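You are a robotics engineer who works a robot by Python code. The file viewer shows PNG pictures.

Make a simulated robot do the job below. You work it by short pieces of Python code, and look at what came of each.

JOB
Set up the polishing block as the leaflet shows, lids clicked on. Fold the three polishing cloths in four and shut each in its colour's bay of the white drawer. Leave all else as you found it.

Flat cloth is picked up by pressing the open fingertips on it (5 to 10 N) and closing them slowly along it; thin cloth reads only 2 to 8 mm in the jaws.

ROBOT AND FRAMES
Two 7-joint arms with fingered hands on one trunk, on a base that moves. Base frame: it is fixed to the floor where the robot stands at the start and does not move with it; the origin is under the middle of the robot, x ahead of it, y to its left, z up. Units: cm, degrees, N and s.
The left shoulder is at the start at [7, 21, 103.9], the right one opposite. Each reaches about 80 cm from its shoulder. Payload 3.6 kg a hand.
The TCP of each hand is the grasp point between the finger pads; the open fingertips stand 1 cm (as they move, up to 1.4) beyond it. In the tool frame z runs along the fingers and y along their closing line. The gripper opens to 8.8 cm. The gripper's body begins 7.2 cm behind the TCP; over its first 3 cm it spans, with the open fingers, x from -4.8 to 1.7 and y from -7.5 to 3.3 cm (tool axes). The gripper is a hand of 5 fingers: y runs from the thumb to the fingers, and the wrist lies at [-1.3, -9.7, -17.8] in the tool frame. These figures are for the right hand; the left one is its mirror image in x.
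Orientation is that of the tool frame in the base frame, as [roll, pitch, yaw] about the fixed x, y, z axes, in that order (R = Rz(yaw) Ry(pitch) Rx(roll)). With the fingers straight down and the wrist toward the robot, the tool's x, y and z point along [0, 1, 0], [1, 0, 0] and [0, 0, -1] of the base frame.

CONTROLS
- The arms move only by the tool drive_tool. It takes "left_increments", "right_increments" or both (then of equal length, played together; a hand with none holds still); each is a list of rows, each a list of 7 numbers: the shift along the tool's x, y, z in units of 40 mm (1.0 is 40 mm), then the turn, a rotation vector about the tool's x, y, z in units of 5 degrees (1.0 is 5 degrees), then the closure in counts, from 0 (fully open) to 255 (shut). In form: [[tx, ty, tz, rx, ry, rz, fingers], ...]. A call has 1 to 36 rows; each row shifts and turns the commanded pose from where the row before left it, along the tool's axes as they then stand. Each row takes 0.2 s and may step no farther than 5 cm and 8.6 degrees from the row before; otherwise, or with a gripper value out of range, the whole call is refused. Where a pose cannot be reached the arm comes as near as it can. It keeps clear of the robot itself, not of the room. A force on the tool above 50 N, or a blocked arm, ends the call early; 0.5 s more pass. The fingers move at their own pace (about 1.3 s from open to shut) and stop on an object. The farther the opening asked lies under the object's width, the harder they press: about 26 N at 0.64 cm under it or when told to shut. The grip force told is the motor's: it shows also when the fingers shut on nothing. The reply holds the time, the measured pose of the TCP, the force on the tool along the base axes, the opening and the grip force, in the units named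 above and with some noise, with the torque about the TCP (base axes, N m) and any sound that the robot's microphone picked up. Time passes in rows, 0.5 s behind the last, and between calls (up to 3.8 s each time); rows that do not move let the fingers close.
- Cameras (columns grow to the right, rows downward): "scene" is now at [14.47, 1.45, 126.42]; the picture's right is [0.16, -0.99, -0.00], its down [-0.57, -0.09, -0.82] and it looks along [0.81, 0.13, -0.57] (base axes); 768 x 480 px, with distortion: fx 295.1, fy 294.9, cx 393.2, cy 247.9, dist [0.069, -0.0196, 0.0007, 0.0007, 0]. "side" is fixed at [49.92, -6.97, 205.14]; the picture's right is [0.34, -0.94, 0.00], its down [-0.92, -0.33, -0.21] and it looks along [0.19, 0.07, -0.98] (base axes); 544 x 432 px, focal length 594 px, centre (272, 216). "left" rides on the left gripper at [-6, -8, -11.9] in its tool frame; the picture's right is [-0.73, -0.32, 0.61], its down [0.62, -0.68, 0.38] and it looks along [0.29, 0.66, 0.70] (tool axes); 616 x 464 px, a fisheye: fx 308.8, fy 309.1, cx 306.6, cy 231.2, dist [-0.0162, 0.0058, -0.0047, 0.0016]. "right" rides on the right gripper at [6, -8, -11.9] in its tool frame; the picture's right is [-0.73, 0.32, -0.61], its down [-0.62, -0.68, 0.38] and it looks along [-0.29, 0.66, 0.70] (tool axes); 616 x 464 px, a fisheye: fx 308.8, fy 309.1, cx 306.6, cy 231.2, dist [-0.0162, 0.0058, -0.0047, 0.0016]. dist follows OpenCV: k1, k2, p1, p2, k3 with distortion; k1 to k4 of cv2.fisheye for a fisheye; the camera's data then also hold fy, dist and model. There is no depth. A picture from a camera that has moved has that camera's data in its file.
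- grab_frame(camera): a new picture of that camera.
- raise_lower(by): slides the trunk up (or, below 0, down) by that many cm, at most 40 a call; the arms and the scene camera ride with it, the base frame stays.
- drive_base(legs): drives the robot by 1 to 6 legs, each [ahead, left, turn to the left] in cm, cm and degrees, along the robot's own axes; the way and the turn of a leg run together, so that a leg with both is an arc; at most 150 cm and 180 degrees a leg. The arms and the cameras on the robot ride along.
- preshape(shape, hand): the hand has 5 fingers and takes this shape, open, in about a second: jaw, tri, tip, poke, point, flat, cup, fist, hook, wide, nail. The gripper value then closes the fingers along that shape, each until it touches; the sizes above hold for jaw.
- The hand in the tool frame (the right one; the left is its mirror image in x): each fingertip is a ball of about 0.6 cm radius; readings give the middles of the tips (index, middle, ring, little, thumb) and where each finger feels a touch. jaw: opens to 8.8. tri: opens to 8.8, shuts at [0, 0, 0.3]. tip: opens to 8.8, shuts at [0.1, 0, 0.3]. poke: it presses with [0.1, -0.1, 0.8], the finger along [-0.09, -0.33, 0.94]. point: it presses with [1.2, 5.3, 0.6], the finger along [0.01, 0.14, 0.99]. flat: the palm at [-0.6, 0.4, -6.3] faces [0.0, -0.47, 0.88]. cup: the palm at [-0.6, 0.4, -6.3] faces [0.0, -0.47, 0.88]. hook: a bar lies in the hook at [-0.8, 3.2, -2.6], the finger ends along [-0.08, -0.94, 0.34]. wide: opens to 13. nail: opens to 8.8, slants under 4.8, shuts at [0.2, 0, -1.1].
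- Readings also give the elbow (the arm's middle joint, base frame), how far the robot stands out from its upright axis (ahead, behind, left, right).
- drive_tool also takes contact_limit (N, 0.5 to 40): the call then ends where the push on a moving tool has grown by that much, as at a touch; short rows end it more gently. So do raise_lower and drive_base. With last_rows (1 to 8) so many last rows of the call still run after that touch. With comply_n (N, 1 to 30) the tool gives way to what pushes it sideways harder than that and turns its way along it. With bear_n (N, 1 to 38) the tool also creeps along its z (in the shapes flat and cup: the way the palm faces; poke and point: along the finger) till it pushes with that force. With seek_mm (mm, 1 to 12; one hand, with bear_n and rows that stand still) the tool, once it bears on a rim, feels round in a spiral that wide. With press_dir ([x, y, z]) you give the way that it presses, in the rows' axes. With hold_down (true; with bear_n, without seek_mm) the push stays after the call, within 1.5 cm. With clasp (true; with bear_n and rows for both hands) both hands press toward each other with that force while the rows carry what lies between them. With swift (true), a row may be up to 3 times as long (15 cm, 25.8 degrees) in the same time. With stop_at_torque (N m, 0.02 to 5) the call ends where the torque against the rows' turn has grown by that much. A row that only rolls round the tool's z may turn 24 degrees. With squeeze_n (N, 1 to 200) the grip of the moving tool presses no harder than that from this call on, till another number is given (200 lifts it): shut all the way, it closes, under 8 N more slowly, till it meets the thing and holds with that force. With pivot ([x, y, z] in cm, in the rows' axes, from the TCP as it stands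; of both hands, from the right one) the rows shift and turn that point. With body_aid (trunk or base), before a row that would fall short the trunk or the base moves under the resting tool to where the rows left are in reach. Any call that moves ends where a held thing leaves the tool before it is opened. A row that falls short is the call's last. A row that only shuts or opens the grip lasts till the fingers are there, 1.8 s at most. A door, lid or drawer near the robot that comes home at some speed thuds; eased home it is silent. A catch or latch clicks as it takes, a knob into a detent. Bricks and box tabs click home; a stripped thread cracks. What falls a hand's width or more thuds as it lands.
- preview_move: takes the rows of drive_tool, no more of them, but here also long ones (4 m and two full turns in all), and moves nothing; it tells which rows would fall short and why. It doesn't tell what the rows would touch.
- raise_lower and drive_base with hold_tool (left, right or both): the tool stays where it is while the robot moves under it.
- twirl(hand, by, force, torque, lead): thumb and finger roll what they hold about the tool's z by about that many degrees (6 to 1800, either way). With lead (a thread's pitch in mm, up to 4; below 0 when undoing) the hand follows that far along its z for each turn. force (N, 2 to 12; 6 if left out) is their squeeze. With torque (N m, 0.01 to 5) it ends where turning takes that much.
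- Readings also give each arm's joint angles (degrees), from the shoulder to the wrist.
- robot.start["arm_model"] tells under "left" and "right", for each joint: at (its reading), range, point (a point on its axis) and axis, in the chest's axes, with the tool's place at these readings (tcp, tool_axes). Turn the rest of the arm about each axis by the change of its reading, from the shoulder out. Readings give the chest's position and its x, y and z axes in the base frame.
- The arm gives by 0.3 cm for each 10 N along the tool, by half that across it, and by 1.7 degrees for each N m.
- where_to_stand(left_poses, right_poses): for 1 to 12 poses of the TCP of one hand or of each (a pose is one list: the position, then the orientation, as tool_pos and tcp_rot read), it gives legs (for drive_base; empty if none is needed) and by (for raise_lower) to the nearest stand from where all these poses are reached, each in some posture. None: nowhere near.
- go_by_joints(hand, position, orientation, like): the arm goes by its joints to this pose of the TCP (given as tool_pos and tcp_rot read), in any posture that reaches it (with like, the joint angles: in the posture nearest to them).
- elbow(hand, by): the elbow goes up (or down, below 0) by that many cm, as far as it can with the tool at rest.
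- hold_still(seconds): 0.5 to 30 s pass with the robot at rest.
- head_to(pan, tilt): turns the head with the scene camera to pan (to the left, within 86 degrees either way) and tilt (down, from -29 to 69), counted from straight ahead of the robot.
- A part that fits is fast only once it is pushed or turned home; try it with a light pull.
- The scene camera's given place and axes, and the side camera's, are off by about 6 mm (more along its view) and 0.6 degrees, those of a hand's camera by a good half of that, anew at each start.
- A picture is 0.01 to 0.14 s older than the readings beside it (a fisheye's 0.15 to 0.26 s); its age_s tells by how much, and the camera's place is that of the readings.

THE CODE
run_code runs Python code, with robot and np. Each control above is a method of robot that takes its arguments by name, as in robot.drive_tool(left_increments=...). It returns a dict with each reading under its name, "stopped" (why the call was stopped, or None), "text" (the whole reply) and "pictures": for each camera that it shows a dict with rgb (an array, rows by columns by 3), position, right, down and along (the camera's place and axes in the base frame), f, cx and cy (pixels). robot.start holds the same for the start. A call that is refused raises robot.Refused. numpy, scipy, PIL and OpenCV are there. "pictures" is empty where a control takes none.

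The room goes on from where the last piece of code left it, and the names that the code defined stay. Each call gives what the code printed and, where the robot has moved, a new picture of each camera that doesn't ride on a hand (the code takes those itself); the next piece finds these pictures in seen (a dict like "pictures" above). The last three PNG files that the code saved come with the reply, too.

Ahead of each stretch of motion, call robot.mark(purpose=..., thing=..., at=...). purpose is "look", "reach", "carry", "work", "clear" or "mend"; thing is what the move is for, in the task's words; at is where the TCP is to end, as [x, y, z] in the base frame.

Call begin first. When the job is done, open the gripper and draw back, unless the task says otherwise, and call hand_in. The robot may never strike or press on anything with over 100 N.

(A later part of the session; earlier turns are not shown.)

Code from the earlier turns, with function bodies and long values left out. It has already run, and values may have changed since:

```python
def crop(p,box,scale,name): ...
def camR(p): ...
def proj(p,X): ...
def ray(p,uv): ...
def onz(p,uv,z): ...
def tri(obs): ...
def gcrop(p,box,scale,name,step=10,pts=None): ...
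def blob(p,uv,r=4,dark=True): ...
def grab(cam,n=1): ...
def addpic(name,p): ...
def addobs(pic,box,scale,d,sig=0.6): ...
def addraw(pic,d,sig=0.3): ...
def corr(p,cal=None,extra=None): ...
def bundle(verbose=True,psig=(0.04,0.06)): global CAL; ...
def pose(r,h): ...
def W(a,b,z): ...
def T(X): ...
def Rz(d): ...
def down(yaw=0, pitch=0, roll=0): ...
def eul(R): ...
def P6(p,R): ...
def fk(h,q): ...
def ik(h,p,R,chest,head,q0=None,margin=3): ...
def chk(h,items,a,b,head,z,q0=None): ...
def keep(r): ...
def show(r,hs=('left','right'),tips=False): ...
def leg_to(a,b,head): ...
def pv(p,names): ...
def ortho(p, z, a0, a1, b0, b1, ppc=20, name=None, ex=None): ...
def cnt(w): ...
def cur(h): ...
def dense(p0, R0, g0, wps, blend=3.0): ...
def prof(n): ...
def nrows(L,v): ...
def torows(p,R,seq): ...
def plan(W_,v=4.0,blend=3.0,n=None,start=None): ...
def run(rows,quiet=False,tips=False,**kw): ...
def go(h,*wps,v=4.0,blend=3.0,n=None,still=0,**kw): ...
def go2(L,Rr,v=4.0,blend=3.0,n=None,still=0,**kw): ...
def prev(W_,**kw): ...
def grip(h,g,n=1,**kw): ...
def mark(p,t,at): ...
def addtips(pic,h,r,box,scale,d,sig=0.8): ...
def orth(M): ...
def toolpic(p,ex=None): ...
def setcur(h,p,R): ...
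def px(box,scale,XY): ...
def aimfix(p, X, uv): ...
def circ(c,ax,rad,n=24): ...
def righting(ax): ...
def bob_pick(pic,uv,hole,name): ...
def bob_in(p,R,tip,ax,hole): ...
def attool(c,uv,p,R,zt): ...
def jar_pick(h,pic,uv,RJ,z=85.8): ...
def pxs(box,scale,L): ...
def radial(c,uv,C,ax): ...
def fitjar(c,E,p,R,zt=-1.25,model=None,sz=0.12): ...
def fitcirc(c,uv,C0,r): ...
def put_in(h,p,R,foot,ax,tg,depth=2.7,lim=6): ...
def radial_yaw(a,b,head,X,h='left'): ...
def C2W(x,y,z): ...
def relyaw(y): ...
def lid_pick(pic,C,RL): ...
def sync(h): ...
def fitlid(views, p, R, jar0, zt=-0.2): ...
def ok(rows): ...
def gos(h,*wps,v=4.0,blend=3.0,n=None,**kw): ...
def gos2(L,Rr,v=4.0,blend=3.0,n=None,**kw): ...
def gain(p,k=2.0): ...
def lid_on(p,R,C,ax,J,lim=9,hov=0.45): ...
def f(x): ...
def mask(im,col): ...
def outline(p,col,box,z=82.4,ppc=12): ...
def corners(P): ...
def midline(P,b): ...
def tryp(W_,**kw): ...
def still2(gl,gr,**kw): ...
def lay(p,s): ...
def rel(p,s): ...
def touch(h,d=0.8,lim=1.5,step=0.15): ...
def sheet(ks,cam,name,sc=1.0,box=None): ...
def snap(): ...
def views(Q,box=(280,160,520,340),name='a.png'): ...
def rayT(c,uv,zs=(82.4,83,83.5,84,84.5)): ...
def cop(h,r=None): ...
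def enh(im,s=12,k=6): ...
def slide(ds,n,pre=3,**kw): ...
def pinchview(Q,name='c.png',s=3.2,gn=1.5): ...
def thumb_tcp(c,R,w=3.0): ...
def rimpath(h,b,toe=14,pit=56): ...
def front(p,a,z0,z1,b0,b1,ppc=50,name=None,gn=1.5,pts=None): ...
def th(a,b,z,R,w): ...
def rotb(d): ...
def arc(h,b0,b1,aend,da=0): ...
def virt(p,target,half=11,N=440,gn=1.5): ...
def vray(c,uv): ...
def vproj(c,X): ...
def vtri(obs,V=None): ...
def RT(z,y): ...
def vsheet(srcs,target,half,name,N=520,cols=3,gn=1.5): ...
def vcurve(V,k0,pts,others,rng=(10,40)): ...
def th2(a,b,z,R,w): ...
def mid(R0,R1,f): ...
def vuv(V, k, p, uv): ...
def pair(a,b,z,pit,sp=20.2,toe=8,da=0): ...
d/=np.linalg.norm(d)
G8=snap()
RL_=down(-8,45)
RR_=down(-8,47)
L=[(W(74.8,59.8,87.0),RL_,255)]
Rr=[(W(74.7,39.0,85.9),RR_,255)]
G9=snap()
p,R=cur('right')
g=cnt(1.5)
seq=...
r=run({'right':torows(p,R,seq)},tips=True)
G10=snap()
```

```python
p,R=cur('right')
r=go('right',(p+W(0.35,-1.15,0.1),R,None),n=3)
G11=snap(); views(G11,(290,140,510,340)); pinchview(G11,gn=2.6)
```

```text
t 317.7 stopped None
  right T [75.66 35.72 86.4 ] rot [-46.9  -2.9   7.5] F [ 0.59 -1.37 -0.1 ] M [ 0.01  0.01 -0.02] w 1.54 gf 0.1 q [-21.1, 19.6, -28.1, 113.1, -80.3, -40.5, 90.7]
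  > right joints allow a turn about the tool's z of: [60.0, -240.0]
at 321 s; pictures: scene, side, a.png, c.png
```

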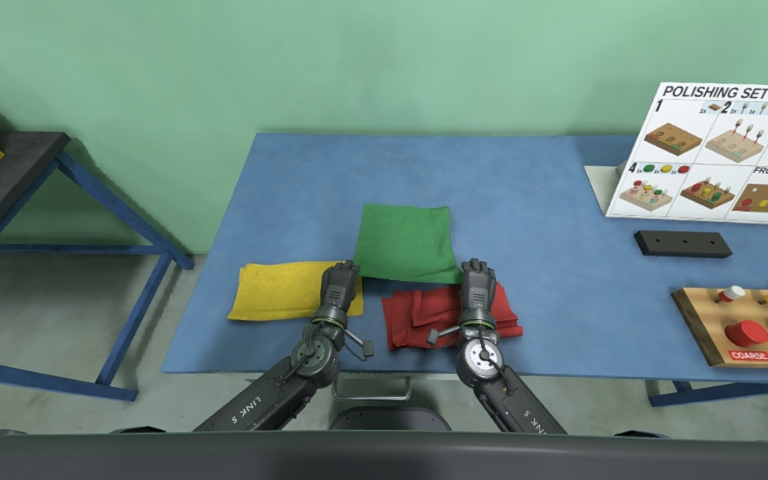

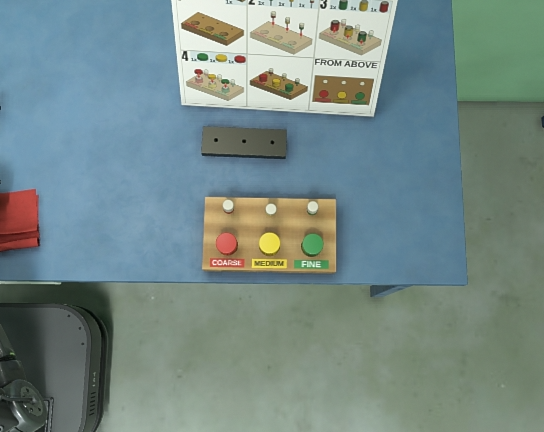

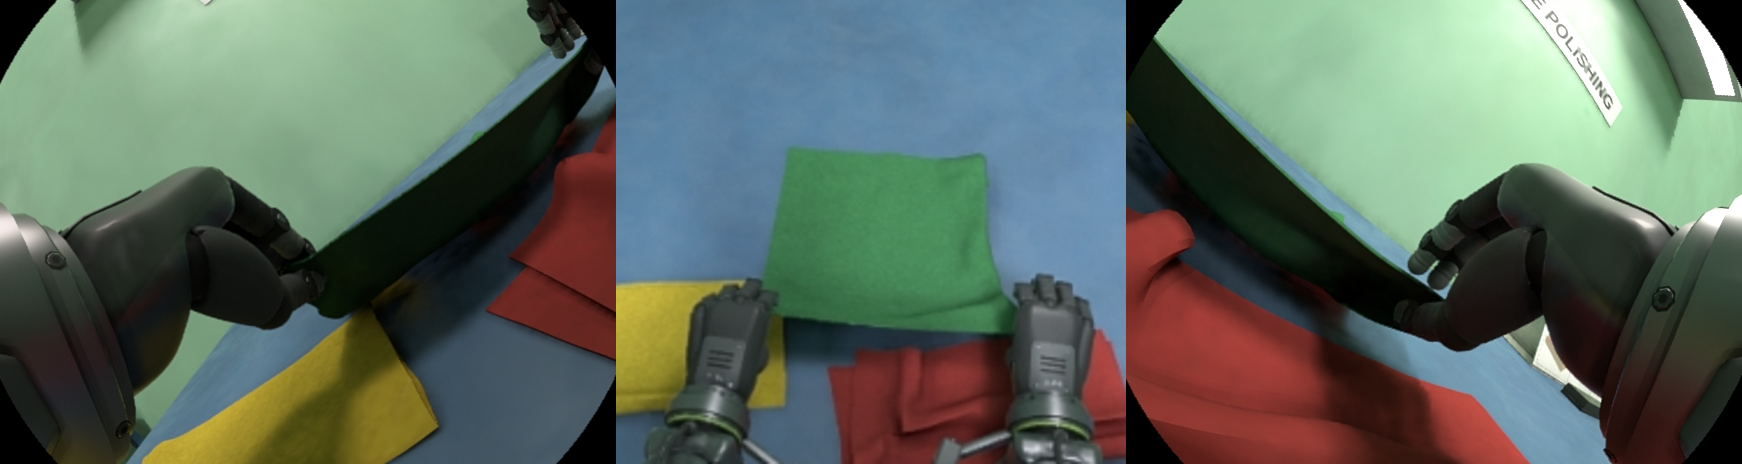

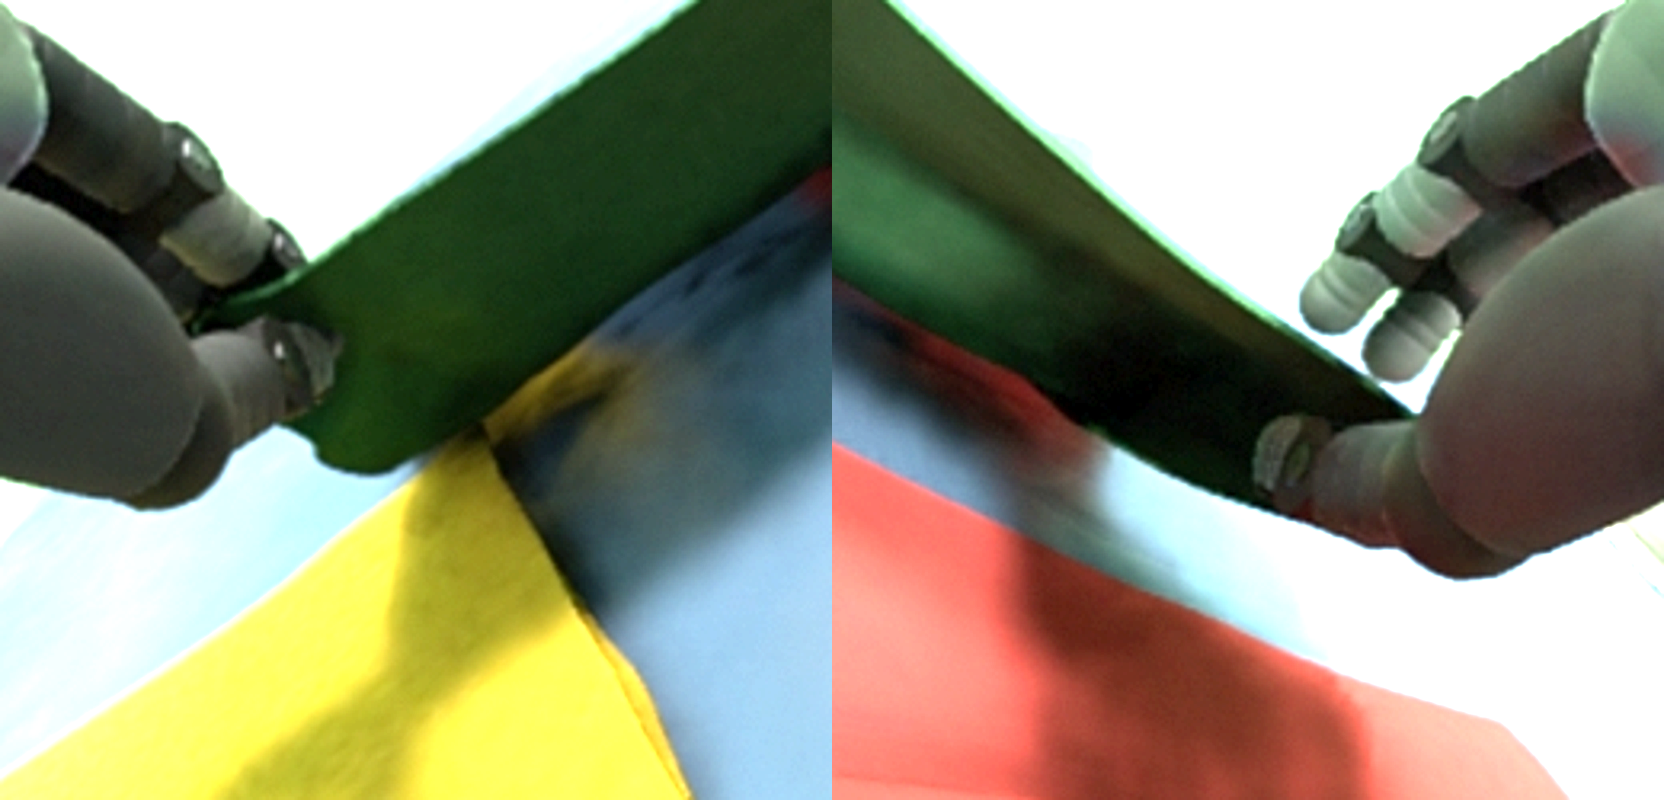

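```python
cs=corr(G11['scene']); p,R=cur('right')
print('edge',[T(onz(cs,(457.7,283),z)).reshape(-1).round(1) for z in (85.5,86.2)],'thumb',T(p+R@np.array([0,-1.42,0.21])).round(1))
d=-0.35*R[:,1]+W(0,0.2,0)
seq=[(p+d*0.5,R,cnt(0.7)),(p+d,R,255),(p+d,R,255)]
r=run({'right':torows(p,R,seq)},tips=True); show(r,['left'])
G12=snap(); views(G12,(290,140,510,340)); pinchview(G12,gn=2.6)
```

```text
edge [array([73.5, 37.3, 85.5]), array([73.2, 37.4, 86.2])] thumb [74.9 35.8 85.2]
t 326.7 stopped None
  right T [75.36 35.83 86.33] rot [-46.9  -2.9   7.5] F [0.03 0.09 0.2 ] M [ 0.01  0.03 -0.02] w 0.0 gf 0.2 q [-21.2, 19.4, -28.4, 112.8, -81.1, -40.7, 91.2]
   tips [[0.47, 0.34, 0.49], [-0.92, 0.32, 0.39], [-2.3, 0.02, 0.09], [-3.6, 0.12, -1.06], [0.0, -0.81, 0.31]]
  > right joints allow a turn about the tool's z of: [60.0, -240.0]
t 326.7 stopped None
  left T [75.02 59.84 87.05] rot [-44.8  -3.2   7.8] F [0.57 0.12 0.3 ] M [0.03 0.01 0.04] w 0.07 gf 25.6 q [-13.0, 26.3, -41.7, 115.0, -70.1, -38.7, 83.7]
  > right joints allow a turn about the tool's z of: [60.0, -240.0]
at 330 s; pictures: scene, side, a.png, c.png
```

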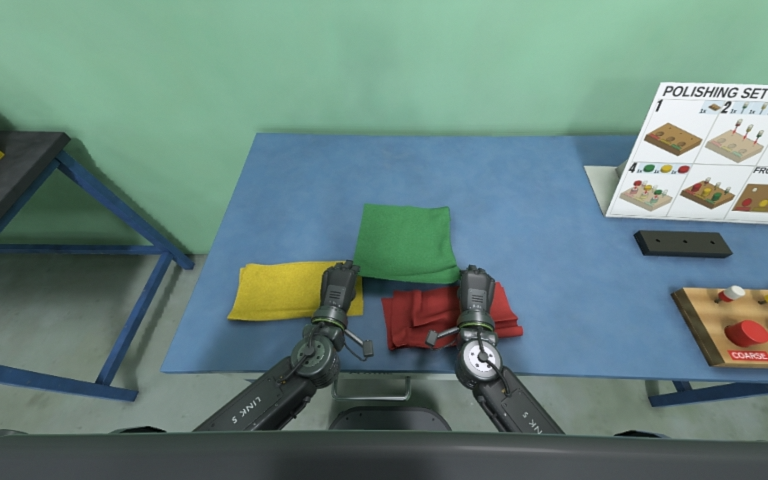

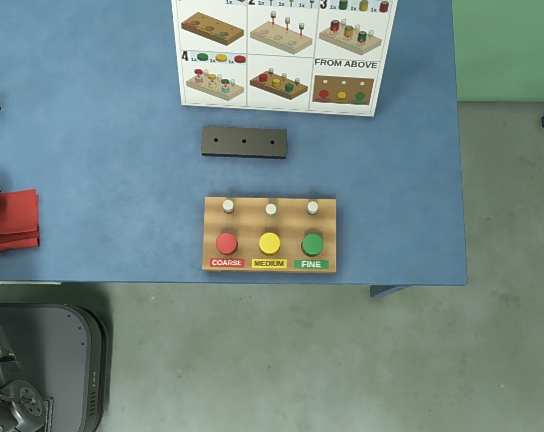

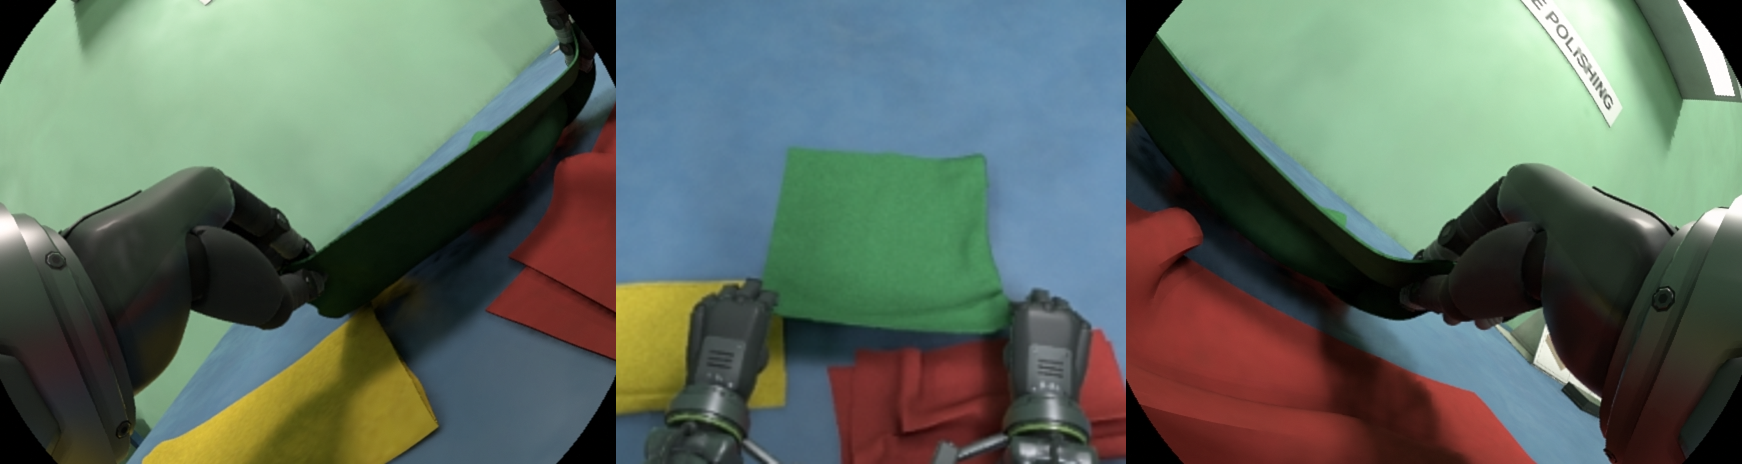

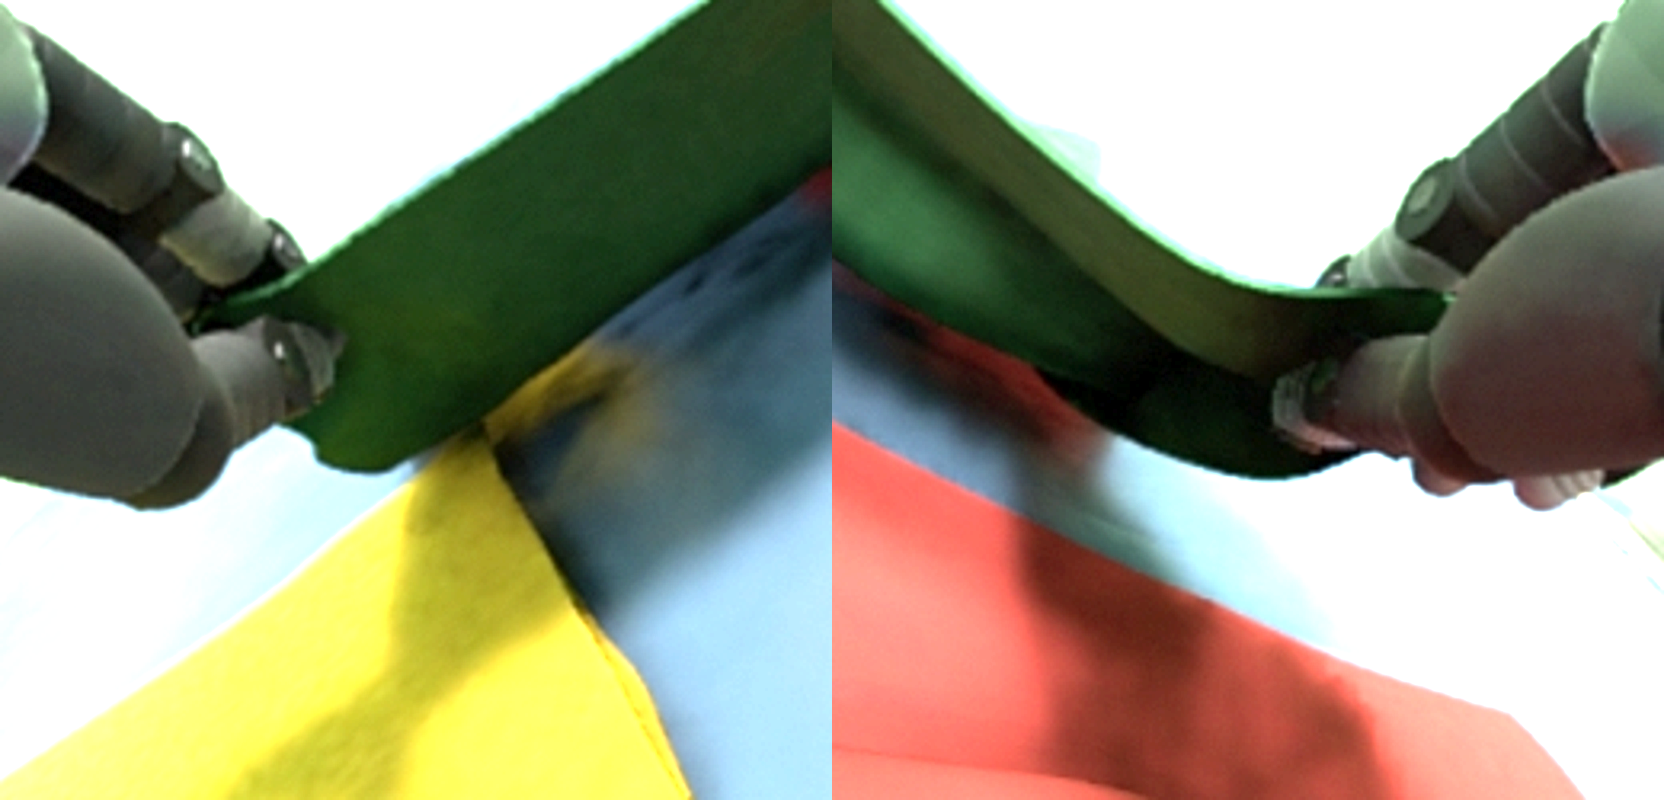

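```python
PP=[pair(80,59.8,96,44,sp=24.1),pair(92,60.0,109,42,sp=24.2),pair(99,60.2,111.5,40,sp=24.3)]
L=[p[0] for p in PP]; Rr=[(p[1][0]+[0,0,0.2],p[1][1],255) for p in PP]
print(tryp({'left':L,'right':Rr},v=3))
mark('mend','green polishing cloth',L[-1][0])
r=gos2(L,Rr,v=3,blend=3,tips=True)
G13={c:grab(c,3) for c in ['scene','left','right']}; views(G13,(290,60,510,280))
VH=vsheet([('l',G13['left']),('s',G13['scene']),('r',G13['right'])],W(99,48,97),21,'b.png',N=640,gn=2.0)
```

```text
every row is in reach
t 338.4 stopped None
  left T [ 98.81  60.23 111.56] rot [-40.3  -3.1   7.7] F [ 0.31 -0.32 -0.1 ] M [-0.01  0.03 -0.02] w 0.07 gf 26.3 q [42.3, 20.9, -37.1, 104.0, -0.7, -59.0, 39.9]
   tips [[-0.44, 0.82, 0.32], [0.86, 0.23, 0.07], [2.21, 0.23, -0.05], [3.62, 0.36, -1.04], [-0.12, 0.11, -0.09]]
  right T [ 99.19  35.84 110.46] rot [-39.9   2.5  -7.2] F [-0.66  0.55 -0.6 ] M [ 0.03 -0.    0.01] w 0.0 gf 25.9 q [41.6, 33.3, -36.5, 104.9, 7.1, -52.6, 41.9]
   tips [[0.58, 0.24, 0.29], [-0.96, -0.01, 0.3], [-2.33, -0.1, 0.02], [-3.65, 0.01, -1.01], [-0.04, -0.36, 0.33]]
  > left joints allow a turn about the tool's z of: [220.0, -50.0]
  > right joints allow a turn about the tool's z of: [70.0, -220.0]
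at 342 s; pictures: scene, side, a.png, b.png
```

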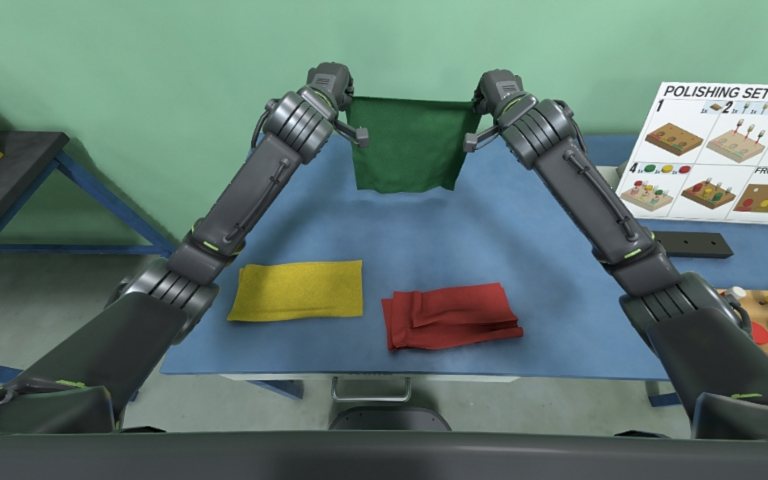

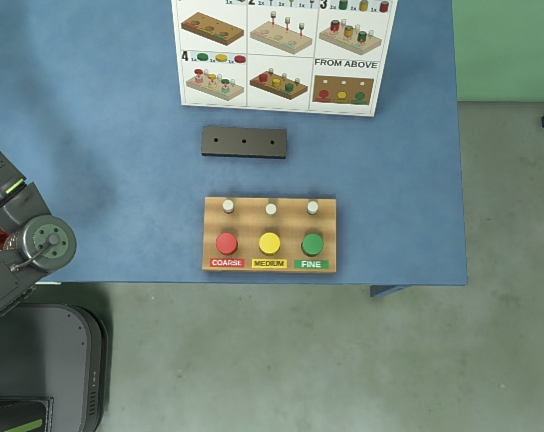

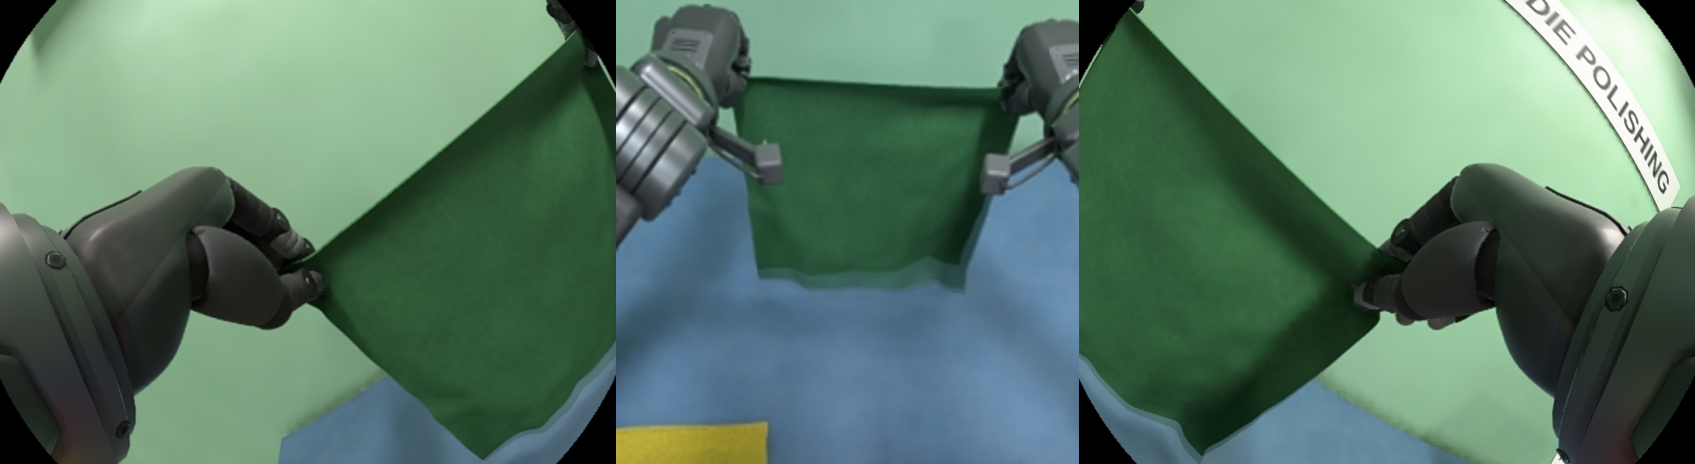

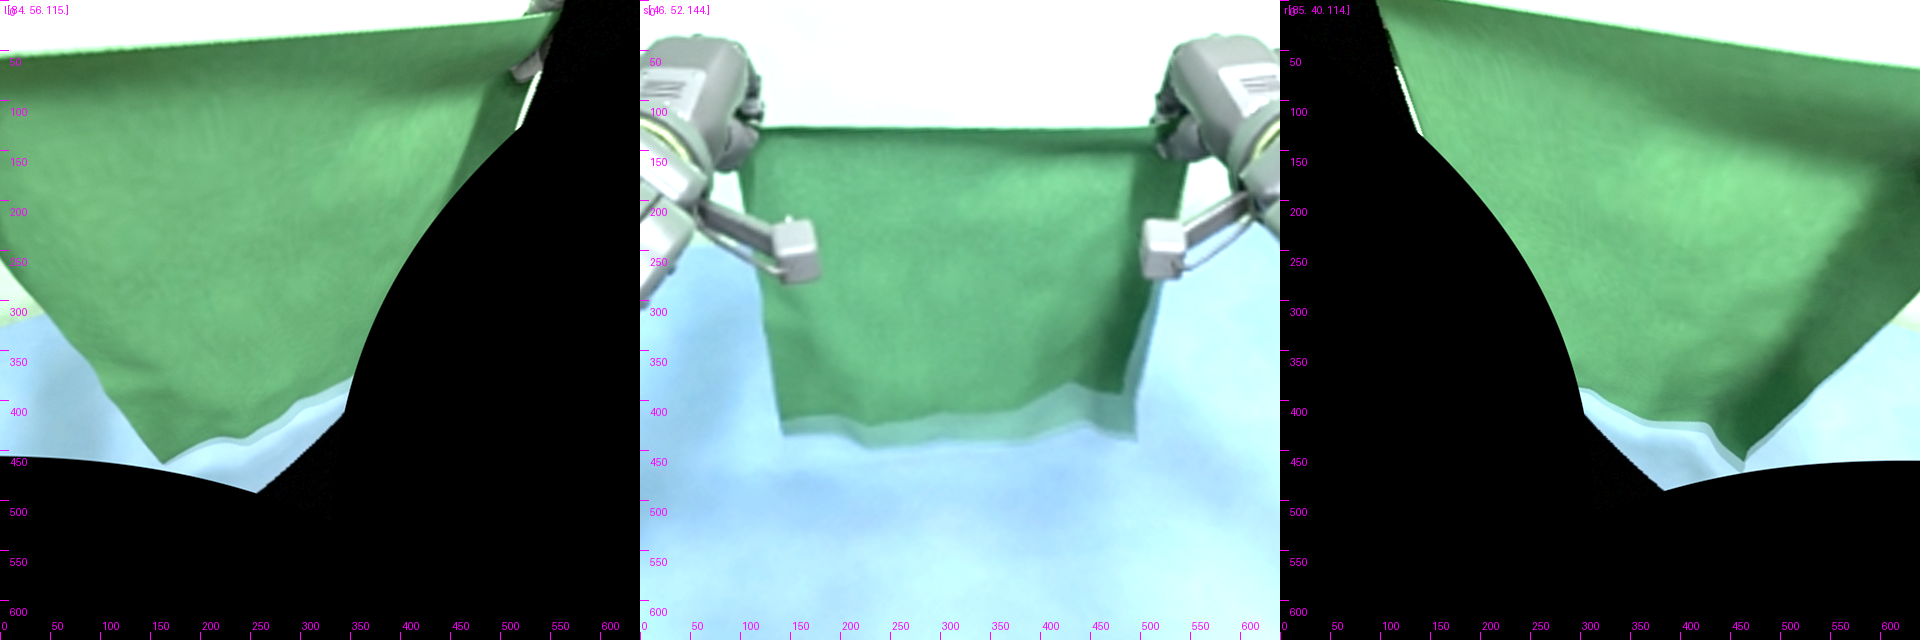

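```python
def pair(a,b,z,pit,sp=24.3,toe=8,da=0,dz=0.8):
    return (W(a,b,z),down(-toe,pit),255),(W(a+da,b-sp,z-dz),down(toe+3,pit),255)
PP=[pair(98.5,57.0,110.0,38),pair(96,56.8,106,36),pair(85.5,57.8,94.3,36),pair(77.5,58.6,91.5,40)]
L=[p[0] for p in PP]; Rr=[p[1] for p in PP]
print(tryp({'left':L,'right':Rr},v=2.4))
mark('work','green polishing cloth',L[-1][0])
r=gos2(L,Rr,v=2.4,blend=2.0,tips=True)
robot_t=r['time']
G14=snap(); views(G14,(290,120,510,300)); ortho(G14['scene'],82.5,70,108,26,68,18,'b.png')
Pg,ar=outline(G14['scene'],'green',(84,108,26,68)); print(corners(Pg))
```

```text
every row is in reach
t 345.8 stopped None
  left T [77.24 58.66 91.49] rot [-39.6  -2.4   7.7] F [-0.   -0.32 -0.2 ] M [-0.   -0.01  0.01] w 0.08 gf 26.3 q [-2.8, 27.6, -45.8, 122.6, -46.7, -50.1, 64.9]
   tips [[-0.44, 0.82, 0.32], [0.86, 0.23, 0.07], [2.21, 0.23, -0.05], [3.62, 0.36, -1.04], [-0.16, 0.32, -0.14]]
  right T [77.53 34.15 90.62] rot [-39.8   3.9 -10.5] F [-0.15  1.11  0.4 ] M [ 0.02 -0.01 -0.01] w 0.0 gf 26.0 q [-18.1, 35.2, -20.9, 123.9, -32.8, -27.4, 58.9]
   tips [[0.58, 0.24, 0.29], [-0.96, -0.01, 0.3], [-2.33, -0.1, 0.02], [-3.65, 0.01, -1.01], [-0.08, -0.27, 0.31]]
  > left joints allow a turn about the tool's z of: [270.0, -60.0]
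  > right joints allow a turn about the tool's z of: [60.0, -60.0]
{'FL': array([98.  , 58.83]), 'FR': array([95.92, 32.83]), 'NL': array([84.08, 58.67]), 'NR': array([84.08, 32.67])}
at 346 s; pictures: scene, side, a.png, b.png
```

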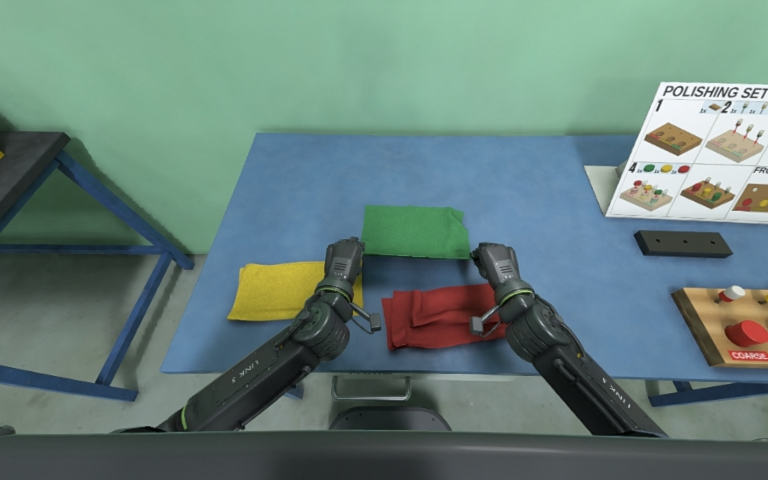

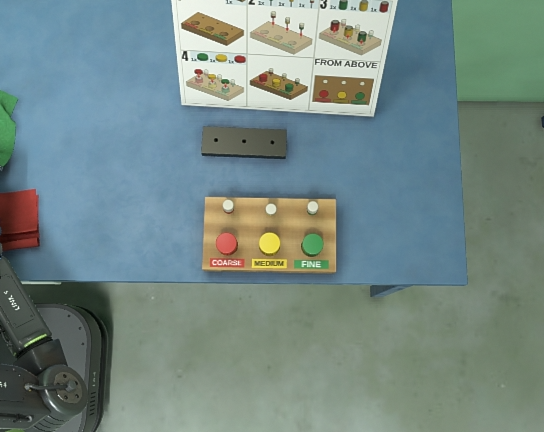

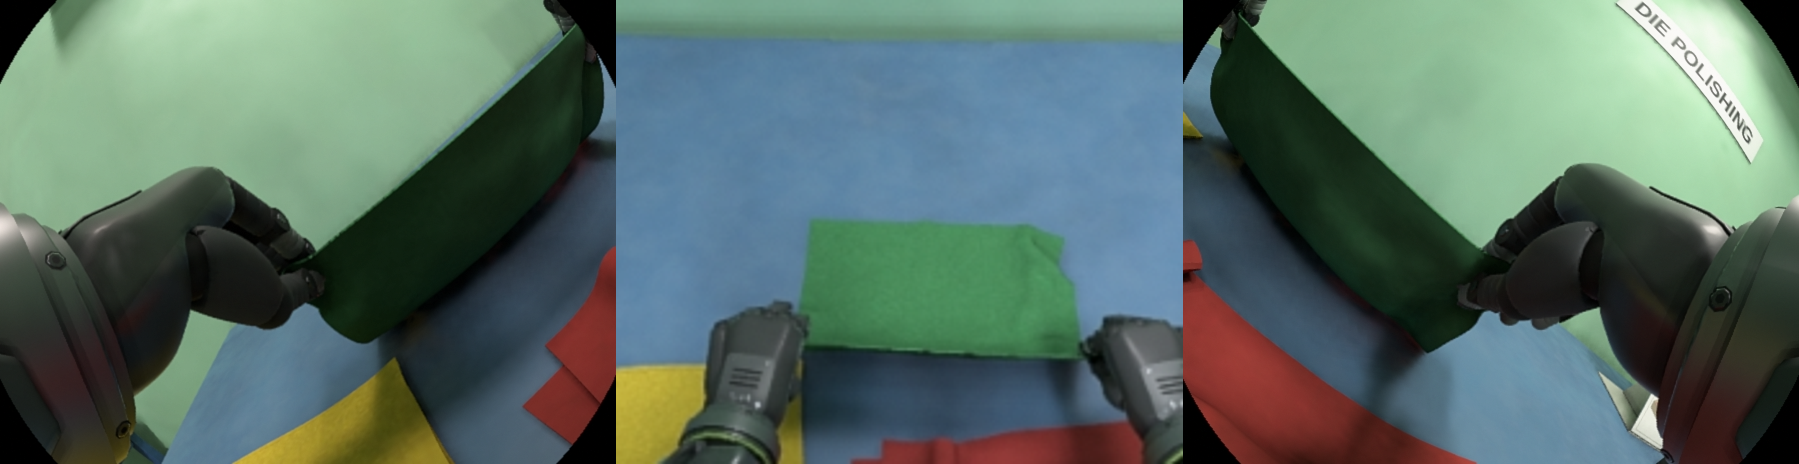

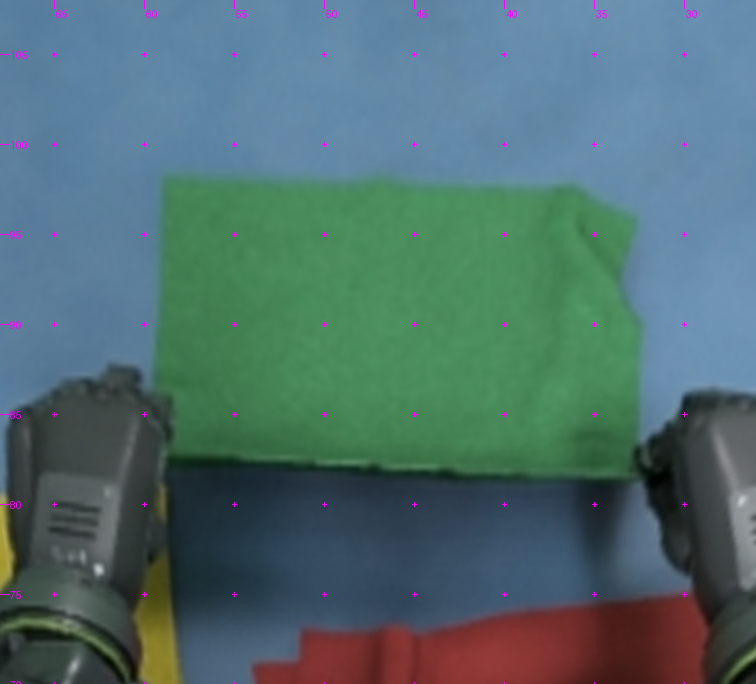

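```python
R0={h:cur(h)[1] for h in ['left','right']}
def arc2(h,b0,b1,aend,dz=0):
    P=[(83.5,93.0+dz,22,.3),(aend-5,90.5+dz,38,.7),(aend,85.6,46,1)]
    return [(W(a,b0+(b1-b0)*f,z),rotb(d)@R0[h],255) for a,z,d,f in P]
L=arc2('left',58.6,57.7,96.0); Rr=arc2('right',34.3,33.5,94.6,-0.7)
fin=({'left':L+[(W(97,57.7,84.1),None,None)],'right':Rr+[(W(95.5,33.5,84.1),None,None)]})
print(tryp(fin,v=2.6))
```

```text
every row is in reach
at 346 s; pictures: scene, side
```

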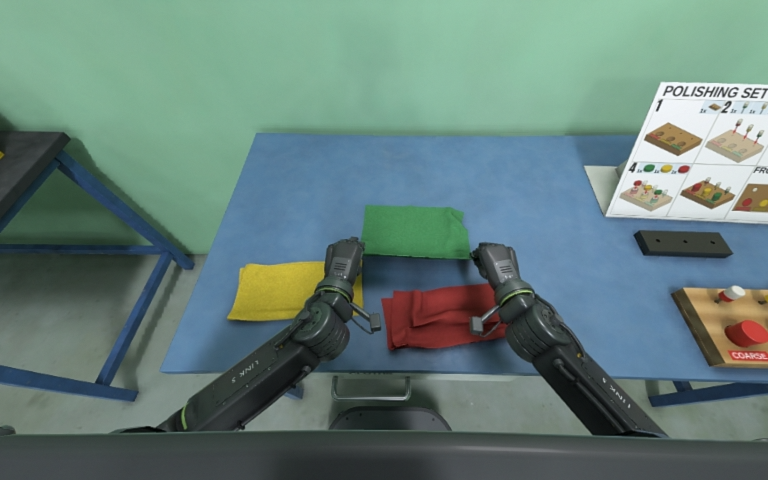

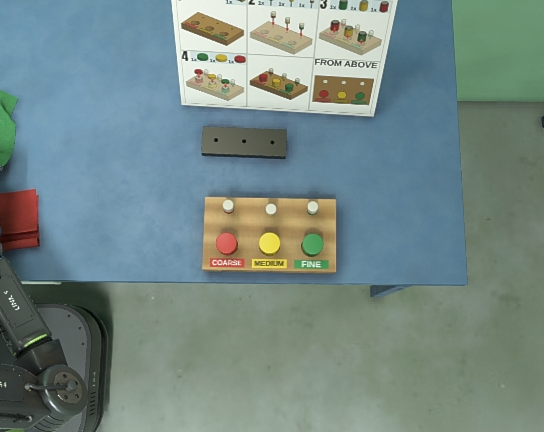

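```python
mark('work','green polishing cloth',L[-1][0])
r=gos2(L,Rr,v=2.6,tips=True)
for h in ['left','right']: sync(h); print(T(cur(h)[0]).round(2))
G15=snap(); views(G15,(310,130,520,290)); pinchview(G15,gn=1.8)
ortho(G15['scene'],82.5,72,108,26,66,18,'b.png')
```

```text
t 349.4 stopped None
  left T [96.3  57.65 85.84] rot [ 6.2 -5.3  5.7] F [-0.36 -0.72 -1.  ] M [ 0.01 -0.08  0.01] w 0.07 gf 26.6 q [45.1, 9.7, -44.6, 63.3, 25.0, -63.6, 31.2]
   tips [[-0.49, 0.79, 0.39], [0.86, 0.23, 0.07], [2.27, 0.03, -0.03], [3.62, 0.36, -1.04], [-0.16, 0.32, -0.14]]
  right T [94.4  33.64 85.93] rot [ 6.   7.4 -8.2] F [0.86 0.34 0.5 ] M [ 0.01 -0.04  0.  ] w 0.0 gf 26.3 q [40.8, 28.7, -43.2, 73.7, 41.8, -59.5, 21.4]
   tips [[0.65, 0.29, 0.37], [-0.96, -0.01, 0.3], [-2.33, -0.1, 0.02], [-3.65, 0.01, -1.01], [0.1, -0.19, 0.33]]
  > left joints allow a turn about the tool's z of: [60.0, -40.0]
  > right joints allow a turn about the tool's z of: [90.0, -60.0]
[96.28 57.63 85.87]
[94.44 33.6  85.83]
at 350 s; pictures: scene, side, a.png, c.png, b.png
```

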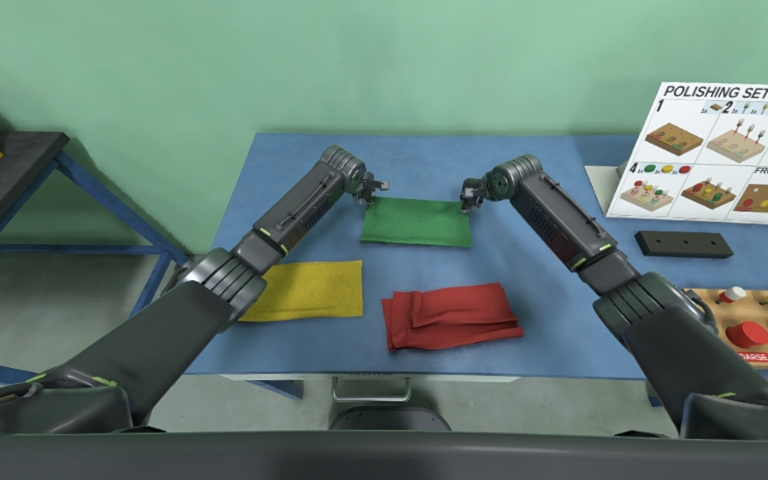

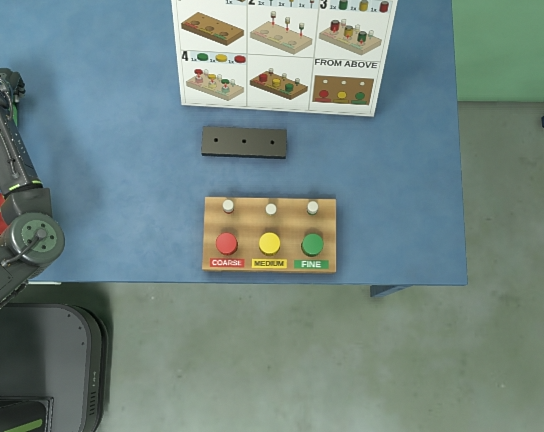

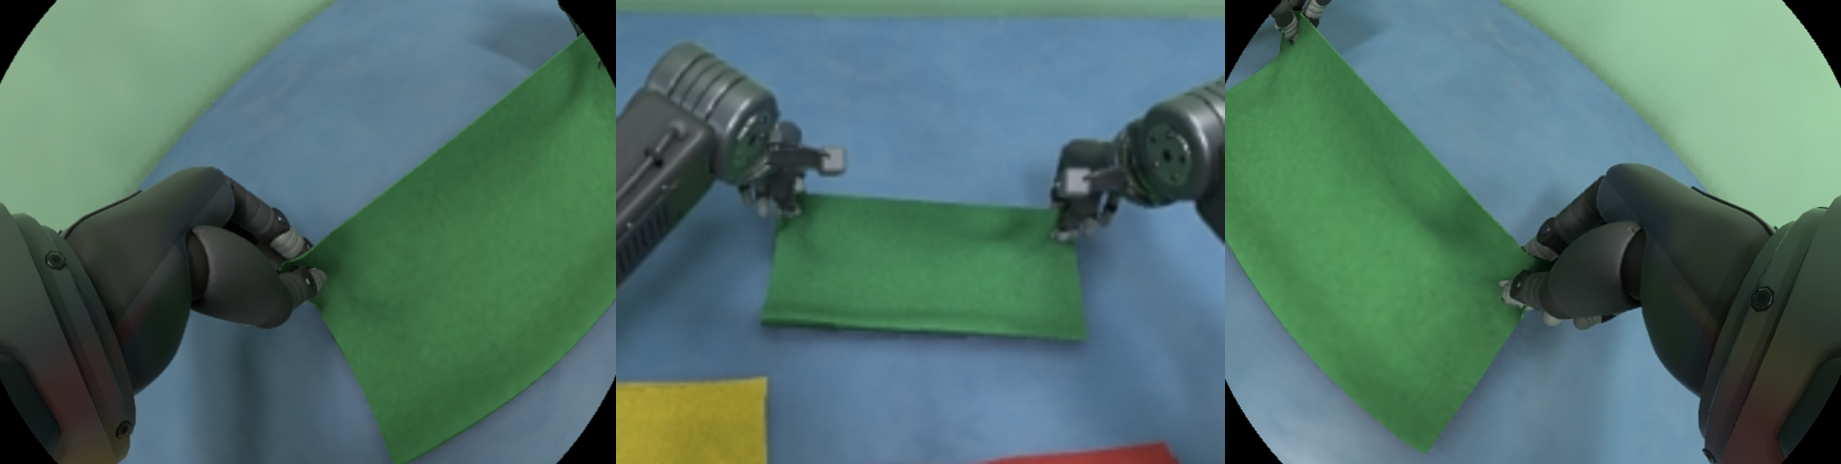

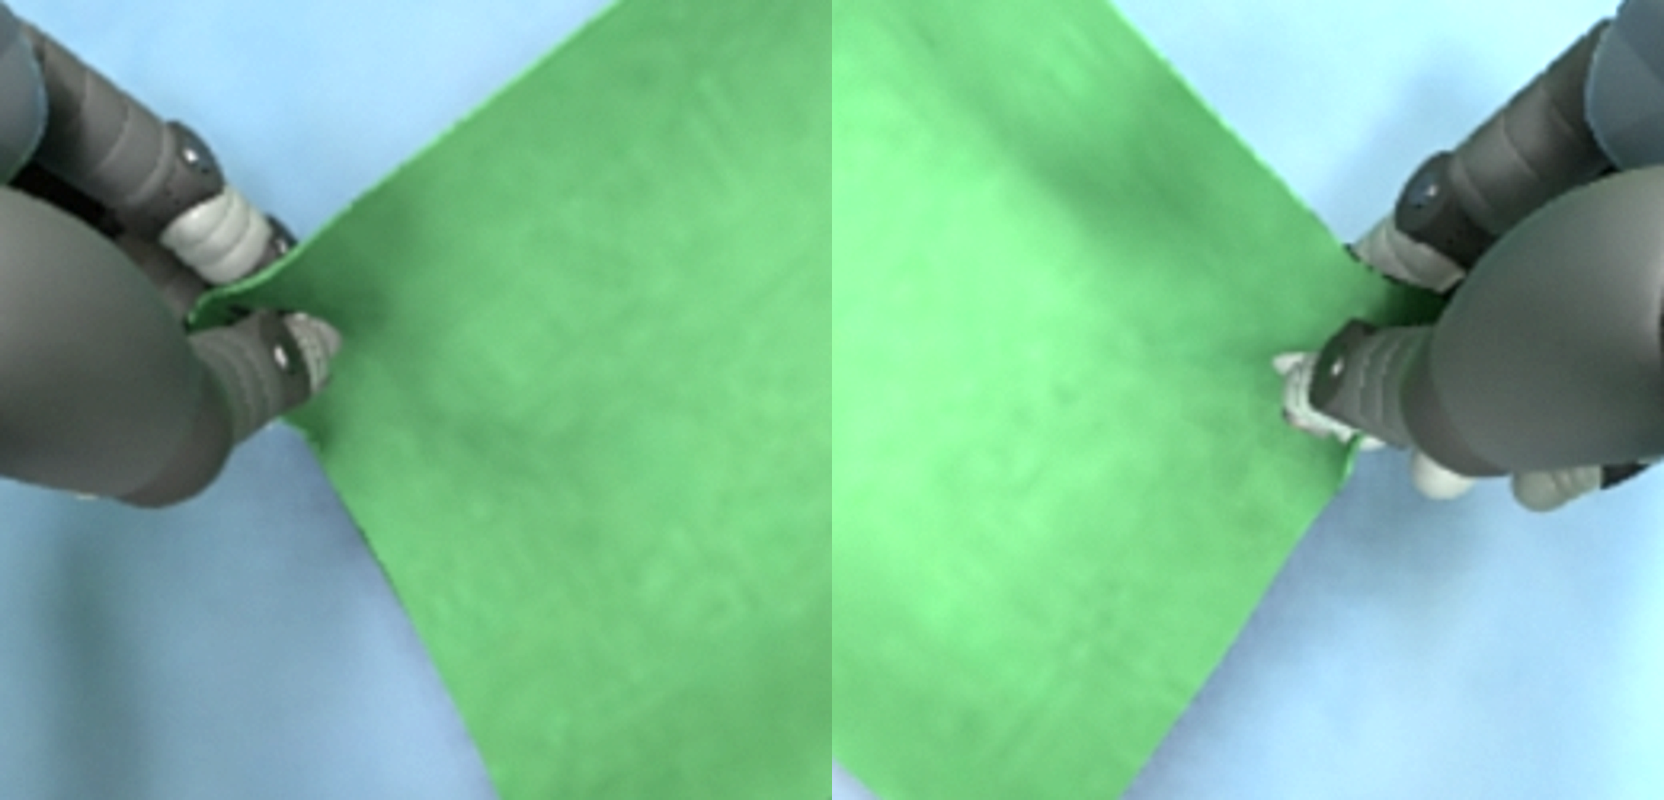

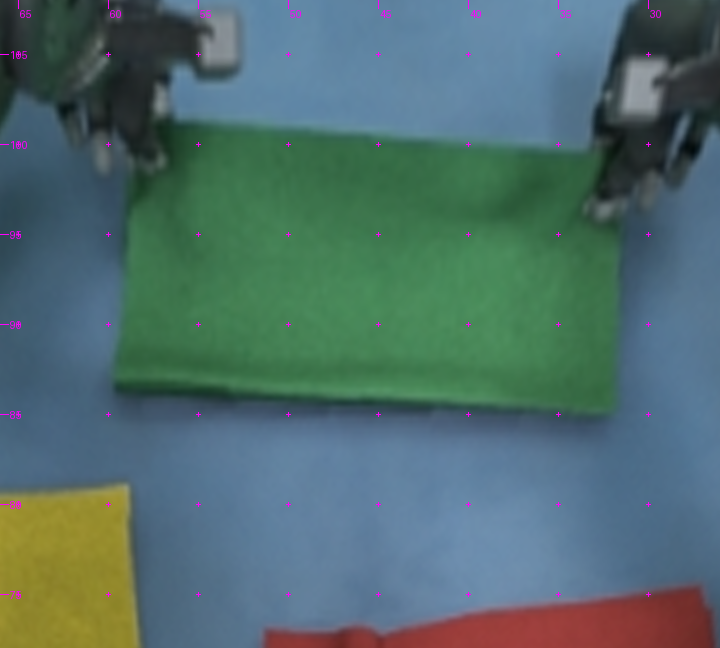

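```python
pl,Rl=cur('left'); pr,Rr0=cur('right')
L=[(W(96.7,57.65,84.2),Rl,255)]; Rr=[(W(94.9,33.6,84.4),Rr0,255)]
r=go2(L,Rr,n=3)
G16=snap(); views(G16,(310,130,520,290)); pinchview(G16,gn=1.8)
ortho(G16['scene'],82.5,72,108,26,66,18,'b.png')
```

```text
t 350.8 stopped None
  left T [96.66 57.74 84.13] rot [ 6.2 -5.3  5.8] F [-0.32  0.    0.4 ] M [ 0.02 -0.02  0.03] w 0.07 gf 26.0 q [45.2, 8.3, -44.7, 58.6, 24.8, -60.0, 30.0]
  right T [95.09 33.48 84.46] rot [ 5.9  7.4 -8.1] F [-0.19  0.38  0.2 ] M [ 0.04 -0.03 -0.02] w 0.0 gf 26.3 q [41.0, 27.1, -43.5, 69.7, 41.8, -57.1, 19.6]
  > left joints allow a turn about the tool's z of: [50.0, -60.0]
  > right joints allow a turn about the tool's z of: [50.0, -50.0]
at 351 s; pictures: scene, side, a.png, c.png, b.png
```

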